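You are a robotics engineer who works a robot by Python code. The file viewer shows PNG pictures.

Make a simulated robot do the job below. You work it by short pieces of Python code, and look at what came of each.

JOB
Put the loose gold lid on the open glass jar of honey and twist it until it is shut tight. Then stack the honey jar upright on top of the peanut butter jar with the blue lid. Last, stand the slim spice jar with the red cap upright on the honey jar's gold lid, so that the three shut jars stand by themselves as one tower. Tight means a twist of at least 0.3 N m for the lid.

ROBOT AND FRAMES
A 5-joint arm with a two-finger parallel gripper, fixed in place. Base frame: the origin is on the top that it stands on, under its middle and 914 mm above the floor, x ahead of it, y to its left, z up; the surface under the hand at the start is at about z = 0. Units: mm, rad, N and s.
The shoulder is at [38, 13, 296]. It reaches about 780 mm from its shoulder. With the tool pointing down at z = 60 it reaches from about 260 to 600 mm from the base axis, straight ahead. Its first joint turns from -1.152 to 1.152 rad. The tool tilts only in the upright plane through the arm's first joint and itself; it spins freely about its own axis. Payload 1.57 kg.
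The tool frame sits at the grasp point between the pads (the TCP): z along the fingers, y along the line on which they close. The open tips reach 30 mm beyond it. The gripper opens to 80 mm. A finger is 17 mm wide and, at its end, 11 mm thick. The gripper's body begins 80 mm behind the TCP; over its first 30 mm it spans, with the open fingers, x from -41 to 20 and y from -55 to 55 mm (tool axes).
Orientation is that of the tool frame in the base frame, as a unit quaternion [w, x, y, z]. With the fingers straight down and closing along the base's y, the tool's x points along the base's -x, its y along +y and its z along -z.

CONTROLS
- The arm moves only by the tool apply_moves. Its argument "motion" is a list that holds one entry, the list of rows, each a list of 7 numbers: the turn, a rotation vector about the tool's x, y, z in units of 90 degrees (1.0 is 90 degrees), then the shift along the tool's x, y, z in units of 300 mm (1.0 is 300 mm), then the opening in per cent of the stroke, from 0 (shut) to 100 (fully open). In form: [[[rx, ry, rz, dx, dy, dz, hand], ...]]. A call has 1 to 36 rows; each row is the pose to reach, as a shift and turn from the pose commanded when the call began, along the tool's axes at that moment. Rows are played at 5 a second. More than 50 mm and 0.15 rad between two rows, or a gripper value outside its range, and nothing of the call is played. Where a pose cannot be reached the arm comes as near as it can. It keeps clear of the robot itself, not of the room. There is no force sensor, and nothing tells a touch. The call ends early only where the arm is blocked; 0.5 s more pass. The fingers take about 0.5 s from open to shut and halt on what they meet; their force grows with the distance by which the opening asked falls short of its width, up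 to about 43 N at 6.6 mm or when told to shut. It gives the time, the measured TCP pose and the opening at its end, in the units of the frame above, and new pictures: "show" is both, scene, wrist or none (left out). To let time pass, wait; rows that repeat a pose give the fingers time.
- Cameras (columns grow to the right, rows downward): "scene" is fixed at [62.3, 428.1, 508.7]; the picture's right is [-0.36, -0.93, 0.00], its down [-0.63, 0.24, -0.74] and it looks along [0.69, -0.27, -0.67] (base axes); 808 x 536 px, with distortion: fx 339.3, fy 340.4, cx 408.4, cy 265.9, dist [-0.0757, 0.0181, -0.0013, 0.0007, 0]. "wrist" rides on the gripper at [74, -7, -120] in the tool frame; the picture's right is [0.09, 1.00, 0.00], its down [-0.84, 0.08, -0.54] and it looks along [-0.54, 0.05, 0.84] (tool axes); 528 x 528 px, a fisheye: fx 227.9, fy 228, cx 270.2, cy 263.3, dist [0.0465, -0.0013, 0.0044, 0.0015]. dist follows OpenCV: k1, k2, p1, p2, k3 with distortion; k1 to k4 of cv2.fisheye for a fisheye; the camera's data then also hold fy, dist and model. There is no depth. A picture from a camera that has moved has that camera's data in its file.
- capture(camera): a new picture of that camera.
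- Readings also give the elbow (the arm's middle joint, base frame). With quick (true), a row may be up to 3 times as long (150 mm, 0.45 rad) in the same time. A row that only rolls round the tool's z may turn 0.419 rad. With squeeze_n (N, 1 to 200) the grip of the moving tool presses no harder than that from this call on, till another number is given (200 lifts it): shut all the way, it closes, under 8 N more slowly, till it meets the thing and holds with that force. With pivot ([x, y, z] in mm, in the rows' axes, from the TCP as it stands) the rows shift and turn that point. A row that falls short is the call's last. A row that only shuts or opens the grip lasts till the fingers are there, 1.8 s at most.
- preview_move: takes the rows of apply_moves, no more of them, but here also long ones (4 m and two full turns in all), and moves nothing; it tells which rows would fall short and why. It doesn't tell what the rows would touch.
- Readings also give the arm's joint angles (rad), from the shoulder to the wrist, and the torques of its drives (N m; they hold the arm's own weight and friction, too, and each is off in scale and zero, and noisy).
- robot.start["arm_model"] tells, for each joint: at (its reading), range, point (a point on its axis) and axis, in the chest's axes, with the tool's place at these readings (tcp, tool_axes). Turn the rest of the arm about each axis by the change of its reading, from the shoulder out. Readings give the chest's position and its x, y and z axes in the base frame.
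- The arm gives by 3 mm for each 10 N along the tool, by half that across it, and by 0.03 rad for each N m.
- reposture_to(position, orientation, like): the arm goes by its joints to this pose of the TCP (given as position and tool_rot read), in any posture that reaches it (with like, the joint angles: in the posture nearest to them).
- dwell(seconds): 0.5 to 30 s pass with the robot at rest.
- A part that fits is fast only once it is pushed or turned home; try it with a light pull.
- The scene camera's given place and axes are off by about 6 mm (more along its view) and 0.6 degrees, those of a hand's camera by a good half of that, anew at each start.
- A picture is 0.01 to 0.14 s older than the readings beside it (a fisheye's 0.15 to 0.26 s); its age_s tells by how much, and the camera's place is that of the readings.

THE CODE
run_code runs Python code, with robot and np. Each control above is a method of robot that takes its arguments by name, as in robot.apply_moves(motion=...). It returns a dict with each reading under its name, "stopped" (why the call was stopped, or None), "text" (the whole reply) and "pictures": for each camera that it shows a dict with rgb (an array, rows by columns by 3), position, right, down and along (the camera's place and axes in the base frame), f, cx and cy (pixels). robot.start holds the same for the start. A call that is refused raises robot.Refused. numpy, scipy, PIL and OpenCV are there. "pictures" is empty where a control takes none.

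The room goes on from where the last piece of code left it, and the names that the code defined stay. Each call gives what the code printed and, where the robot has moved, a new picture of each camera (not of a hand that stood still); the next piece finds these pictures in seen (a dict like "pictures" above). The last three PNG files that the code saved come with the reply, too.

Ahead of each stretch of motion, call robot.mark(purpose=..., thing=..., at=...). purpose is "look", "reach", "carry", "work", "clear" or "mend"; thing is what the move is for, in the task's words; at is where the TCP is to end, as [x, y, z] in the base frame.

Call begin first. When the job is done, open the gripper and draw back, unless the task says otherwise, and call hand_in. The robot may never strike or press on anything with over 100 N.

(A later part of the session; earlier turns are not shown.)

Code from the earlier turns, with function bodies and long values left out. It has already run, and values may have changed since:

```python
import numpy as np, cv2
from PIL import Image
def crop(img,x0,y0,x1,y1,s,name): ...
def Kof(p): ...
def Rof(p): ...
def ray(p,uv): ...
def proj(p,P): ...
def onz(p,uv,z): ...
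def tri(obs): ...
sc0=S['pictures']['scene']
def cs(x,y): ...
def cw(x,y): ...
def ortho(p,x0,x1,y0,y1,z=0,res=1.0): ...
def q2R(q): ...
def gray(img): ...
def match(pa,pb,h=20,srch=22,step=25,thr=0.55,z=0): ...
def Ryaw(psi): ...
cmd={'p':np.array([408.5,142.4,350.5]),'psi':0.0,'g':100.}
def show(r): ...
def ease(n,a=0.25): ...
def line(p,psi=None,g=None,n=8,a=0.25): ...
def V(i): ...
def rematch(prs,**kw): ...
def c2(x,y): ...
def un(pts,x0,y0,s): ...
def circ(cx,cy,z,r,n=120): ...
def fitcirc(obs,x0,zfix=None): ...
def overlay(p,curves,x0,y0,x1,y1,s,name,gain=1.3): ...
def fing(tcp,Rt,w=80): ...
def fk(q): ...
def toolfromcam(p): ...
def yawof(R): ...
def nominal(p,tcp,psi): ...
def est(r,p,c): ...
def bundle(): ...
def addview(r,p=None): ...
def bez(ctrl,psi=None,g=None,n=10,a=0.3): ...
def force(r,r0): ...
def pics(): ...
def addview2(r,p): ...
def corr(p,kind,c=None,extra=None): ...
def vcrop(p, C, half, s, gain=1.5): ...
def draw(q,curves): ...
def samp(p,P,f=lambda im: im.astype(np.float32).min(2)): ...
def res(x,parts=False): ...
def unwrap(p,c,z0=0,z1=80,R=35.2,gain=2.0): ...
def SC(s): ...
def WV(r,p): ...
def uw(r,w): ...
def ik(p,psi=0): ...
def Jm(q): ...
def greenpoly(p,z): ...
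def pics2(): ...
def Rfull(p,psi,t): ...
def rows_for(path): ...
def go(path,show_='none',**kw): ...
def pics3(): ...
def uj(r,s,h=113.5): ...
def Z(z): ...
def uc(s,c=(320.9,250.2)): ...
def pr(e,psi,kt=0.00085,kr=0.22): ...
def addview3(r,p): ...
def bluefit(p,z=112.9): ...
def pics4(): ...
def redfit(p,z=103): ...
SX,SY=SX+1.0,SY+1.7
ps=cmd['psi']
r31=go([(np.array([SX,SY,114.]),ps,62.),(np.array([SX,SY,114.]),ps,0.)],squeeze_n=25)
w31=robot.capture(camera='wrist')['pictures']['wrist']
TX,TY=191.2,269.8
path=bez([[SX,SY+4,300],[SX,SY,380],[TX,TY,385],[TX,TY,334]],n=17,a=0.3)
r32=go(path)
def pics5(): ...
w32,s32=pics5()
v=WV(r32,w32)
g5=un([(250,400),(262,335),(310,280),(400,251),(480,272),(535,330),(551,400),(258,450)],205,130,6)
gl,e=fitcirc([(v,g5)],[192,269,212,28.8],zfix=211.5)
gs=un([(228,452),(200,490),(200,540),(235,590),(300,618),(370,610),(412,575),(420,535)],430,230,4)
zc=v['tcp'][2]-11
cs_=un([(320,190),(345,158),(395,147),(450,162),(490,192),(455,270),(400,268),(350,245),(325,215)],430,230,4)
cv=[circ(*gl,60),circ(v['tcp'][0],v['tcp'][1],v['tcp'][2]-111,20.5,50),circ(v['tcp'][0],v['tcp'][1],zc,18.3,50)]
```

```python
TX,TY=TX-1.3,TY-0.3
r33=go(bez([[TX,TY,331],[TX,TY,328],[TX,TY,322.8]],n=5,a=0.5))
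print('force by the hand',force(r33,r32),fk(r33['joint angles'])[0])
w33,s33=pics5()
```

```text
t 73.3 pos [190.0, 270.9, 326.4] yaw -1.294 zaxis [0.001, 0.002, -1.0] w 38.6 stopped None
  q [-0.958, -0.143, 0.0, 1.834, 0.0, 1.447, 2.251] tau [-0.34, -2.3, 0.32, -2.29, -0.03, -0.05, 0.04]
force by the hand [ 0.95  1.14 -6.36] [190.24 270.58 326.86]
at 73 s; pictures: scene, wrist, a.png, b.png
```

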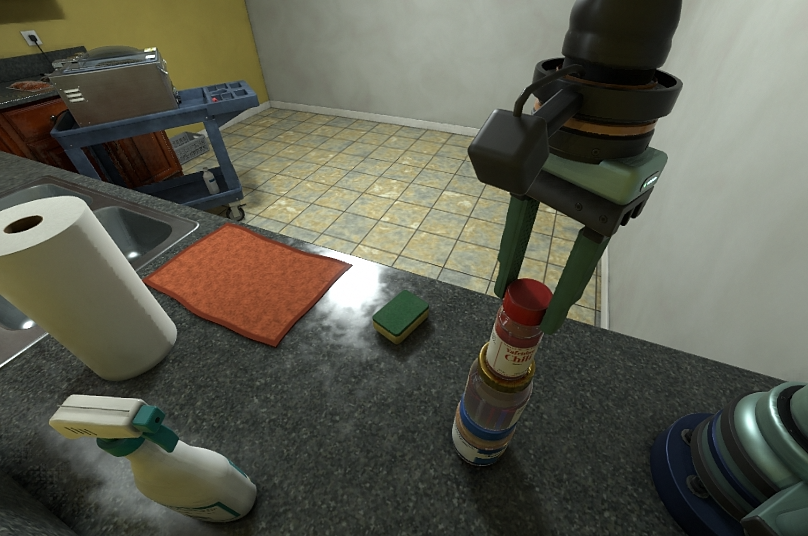

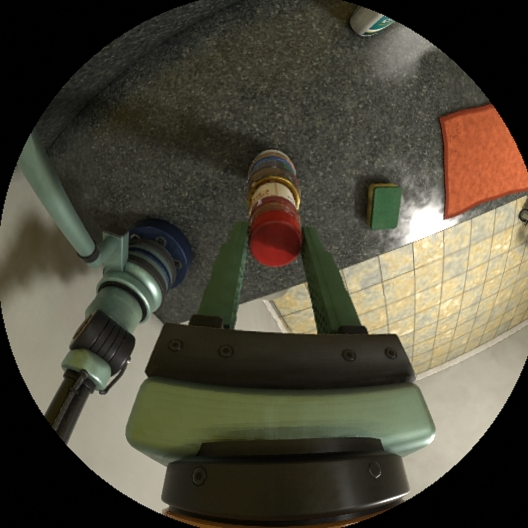

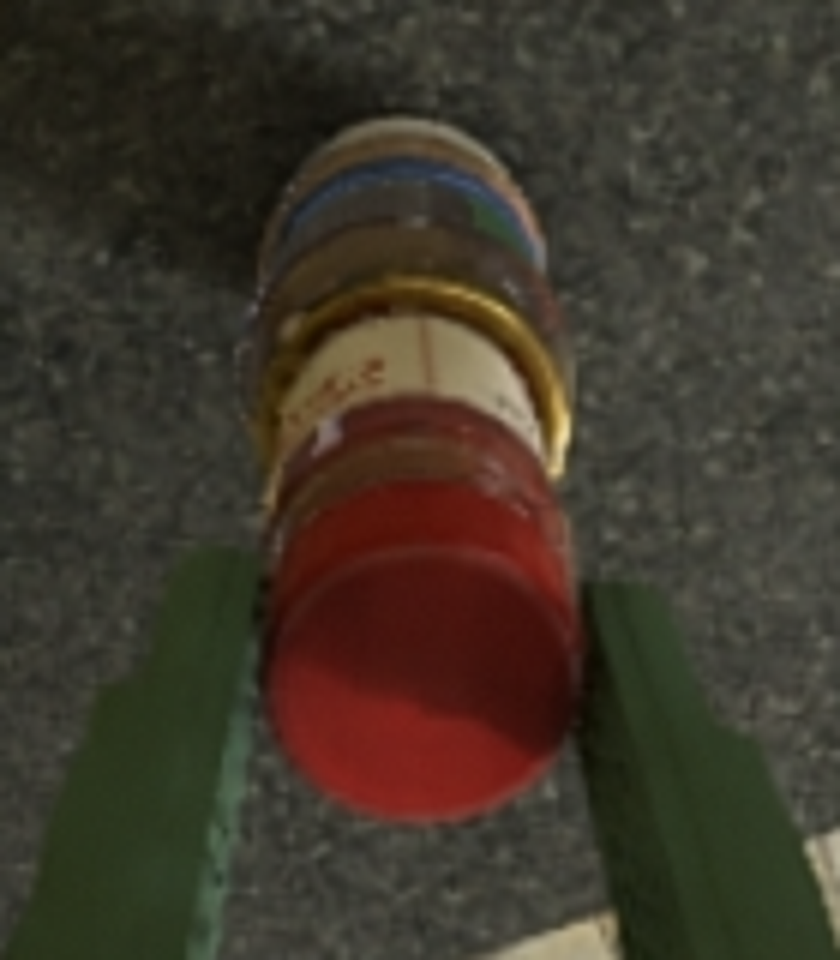

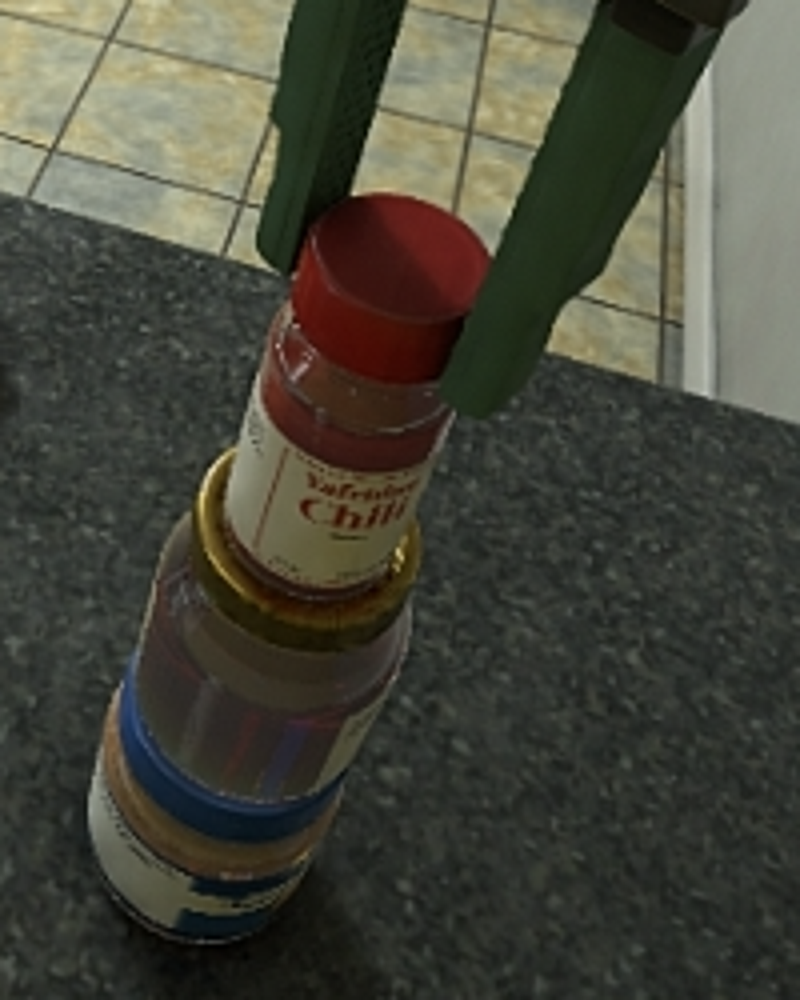

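```python
ps=cmd['psi']
robot.mark(purpose='clear',thing='spice jar',at=[300,200,400])
old=dict(cmd); cmd['g']=100.
path=[(np.array([TX,TY,322.8]),ps,100.)]+bez([[TX,TY,400],[TX+10,TY-5,405],[300,200,400]],g=100,n=11,a=0.35)
cmd.update(old)
for p,psi,g in path: print(p,g,'tips',round(p[2]+2.7-30.5))
print(robot.preview_move(motion=[rows_for(path)])['text'])
r34=go(path)
sA=robot.capture(camera='scene')['pictures']['scene']
robot.dwell(seconds=2)
w35=robot.capture(camera='wrist')['pictures']['wrist']; s35=robot.capture(camera='scene')['pictures']['scene']
v=WV(r34,w35)
cv=[circ(192,268.7,113.5,34.5,50),circ(192,268.7,211.5,28.8,50),circ(191,270.5,315,18.3,40)]
Image.fromarray(np.hstack([draw(vcrop(p,[192,269,170],170,2),cv) for p in (SC(s35),v)])).save('a.png')
d=np.abs(cv2.GaussianBlur(s35['rgb'].astype(np.float32),(0,0),1)-cv2.GaussianBlur(sc0['rgb'].astype(np.float32),(0,0),1)).max(2)
Image.fromarray(np.clip(d*4,0,255).astype(np.uint8)).save('b.png')
print('tower change over 2 s',np.abs(cv2.GaussianBlur(s35['rgb'].astype(np.float32),(0,0),1.5)-cv2.GaussianBlur(sA['rgb'].astype(np.float32),(0,0),1.5))[275:470,450:560].max())
print('sponge',greenpoly(SC(s35),31))
```

```text
[189.9 269.5 322.8] 100.0 tips 295
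[189.91 269.5  326.19] 100.0 tips 298
[190.04 269.43 336.37] 100.0 tips 309
[190.88 268.96 353.3 ] 100.0 tips 326
[195.44 266.27 376.35] 100.0 tips 349
[210.86 256.79 394.29] 100.0 tips 366
[232.32 243.3  400.15] 100.0 tips 372
[254.33 229.3  401.37] 100.0 tips 374
[274.33 216.5  401.09] 100.0 tips 373
[288.6  207.34 400.54] 100.0 tips 373
[297.15 201.84 400.14] 100.0 tips 372
[300. 200. 400.] 100.0 tips 372
every row is in reach
t 76.5 pos [299.5, 201.2, 400.5] yaw -1.297 zaxis [0.0, 0.0, -1.0] w 79.5 stopped None
  q [-0.593, -0.003, 0.0, 1.447, 0.0, 1.696, 1.887] tau [-0.21, -5.75, 0.23, -2.89, -0.01, -0.06, 0.0]
tower change over 2 s 4.4723587
sponge [436.82 294.9   96.7   63.5   62.2 ]
at 79 s; pictures: scene, wrist, a.png, b.png
```

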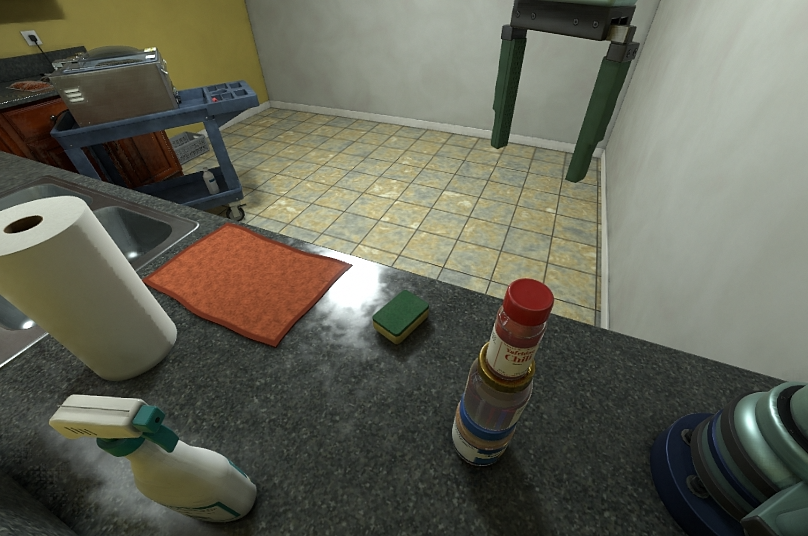

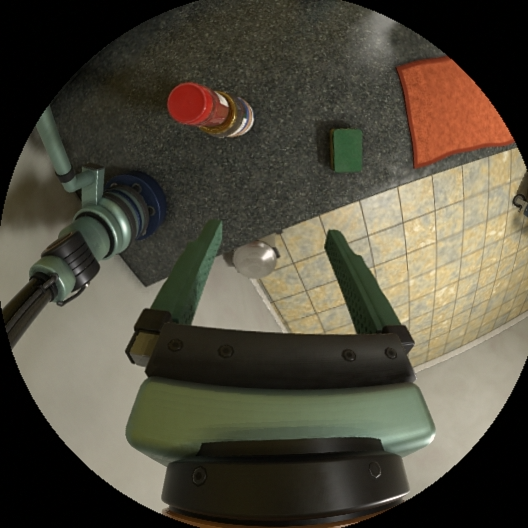

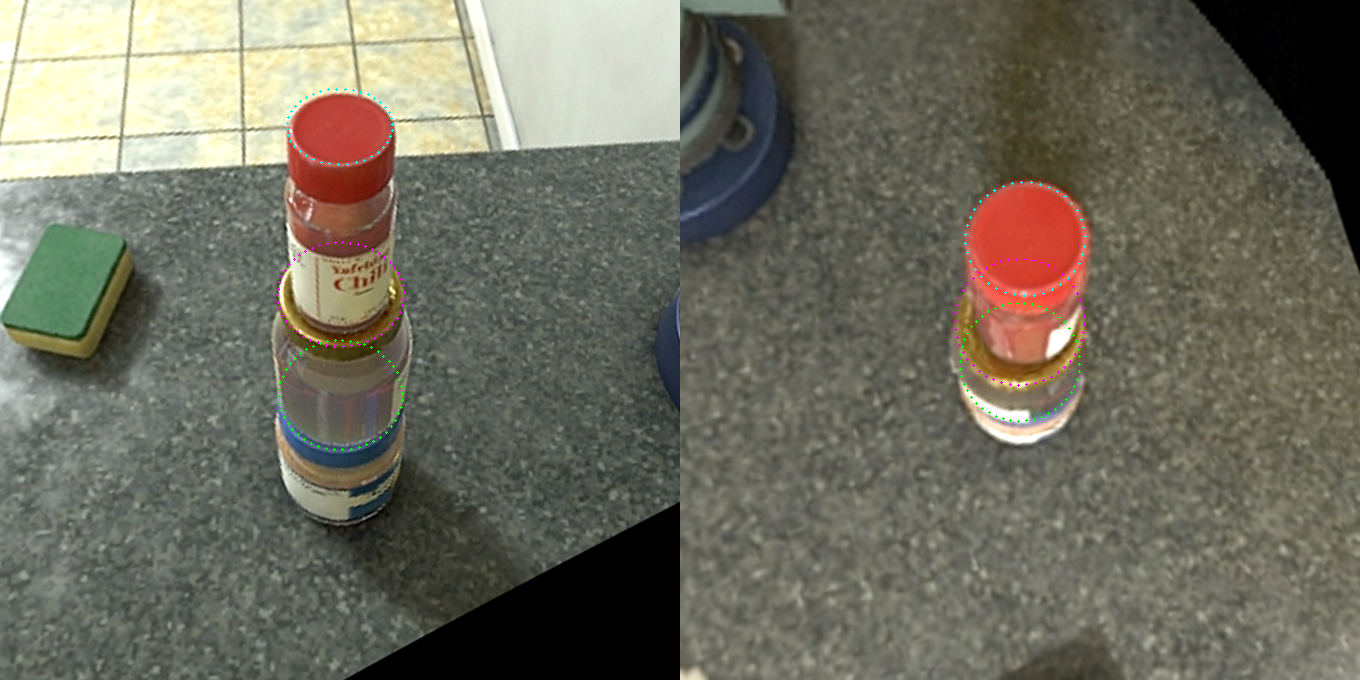

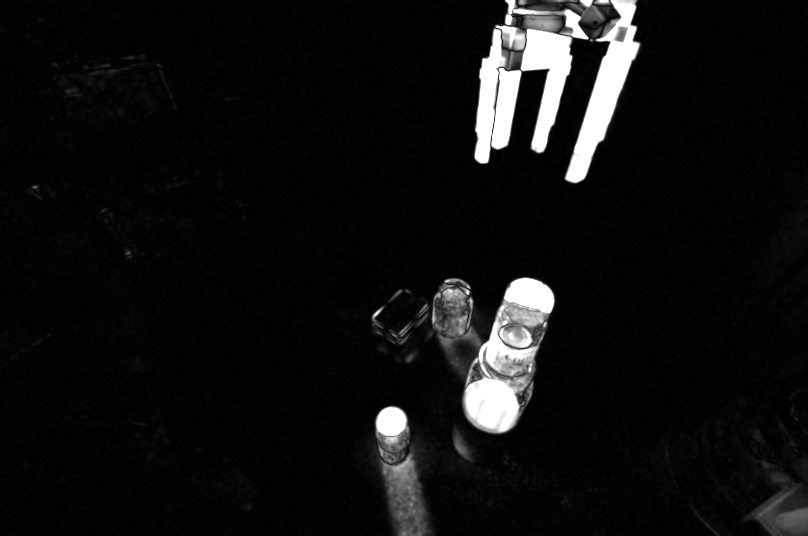

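Request:
hand_in()

```text
Handed in.
```

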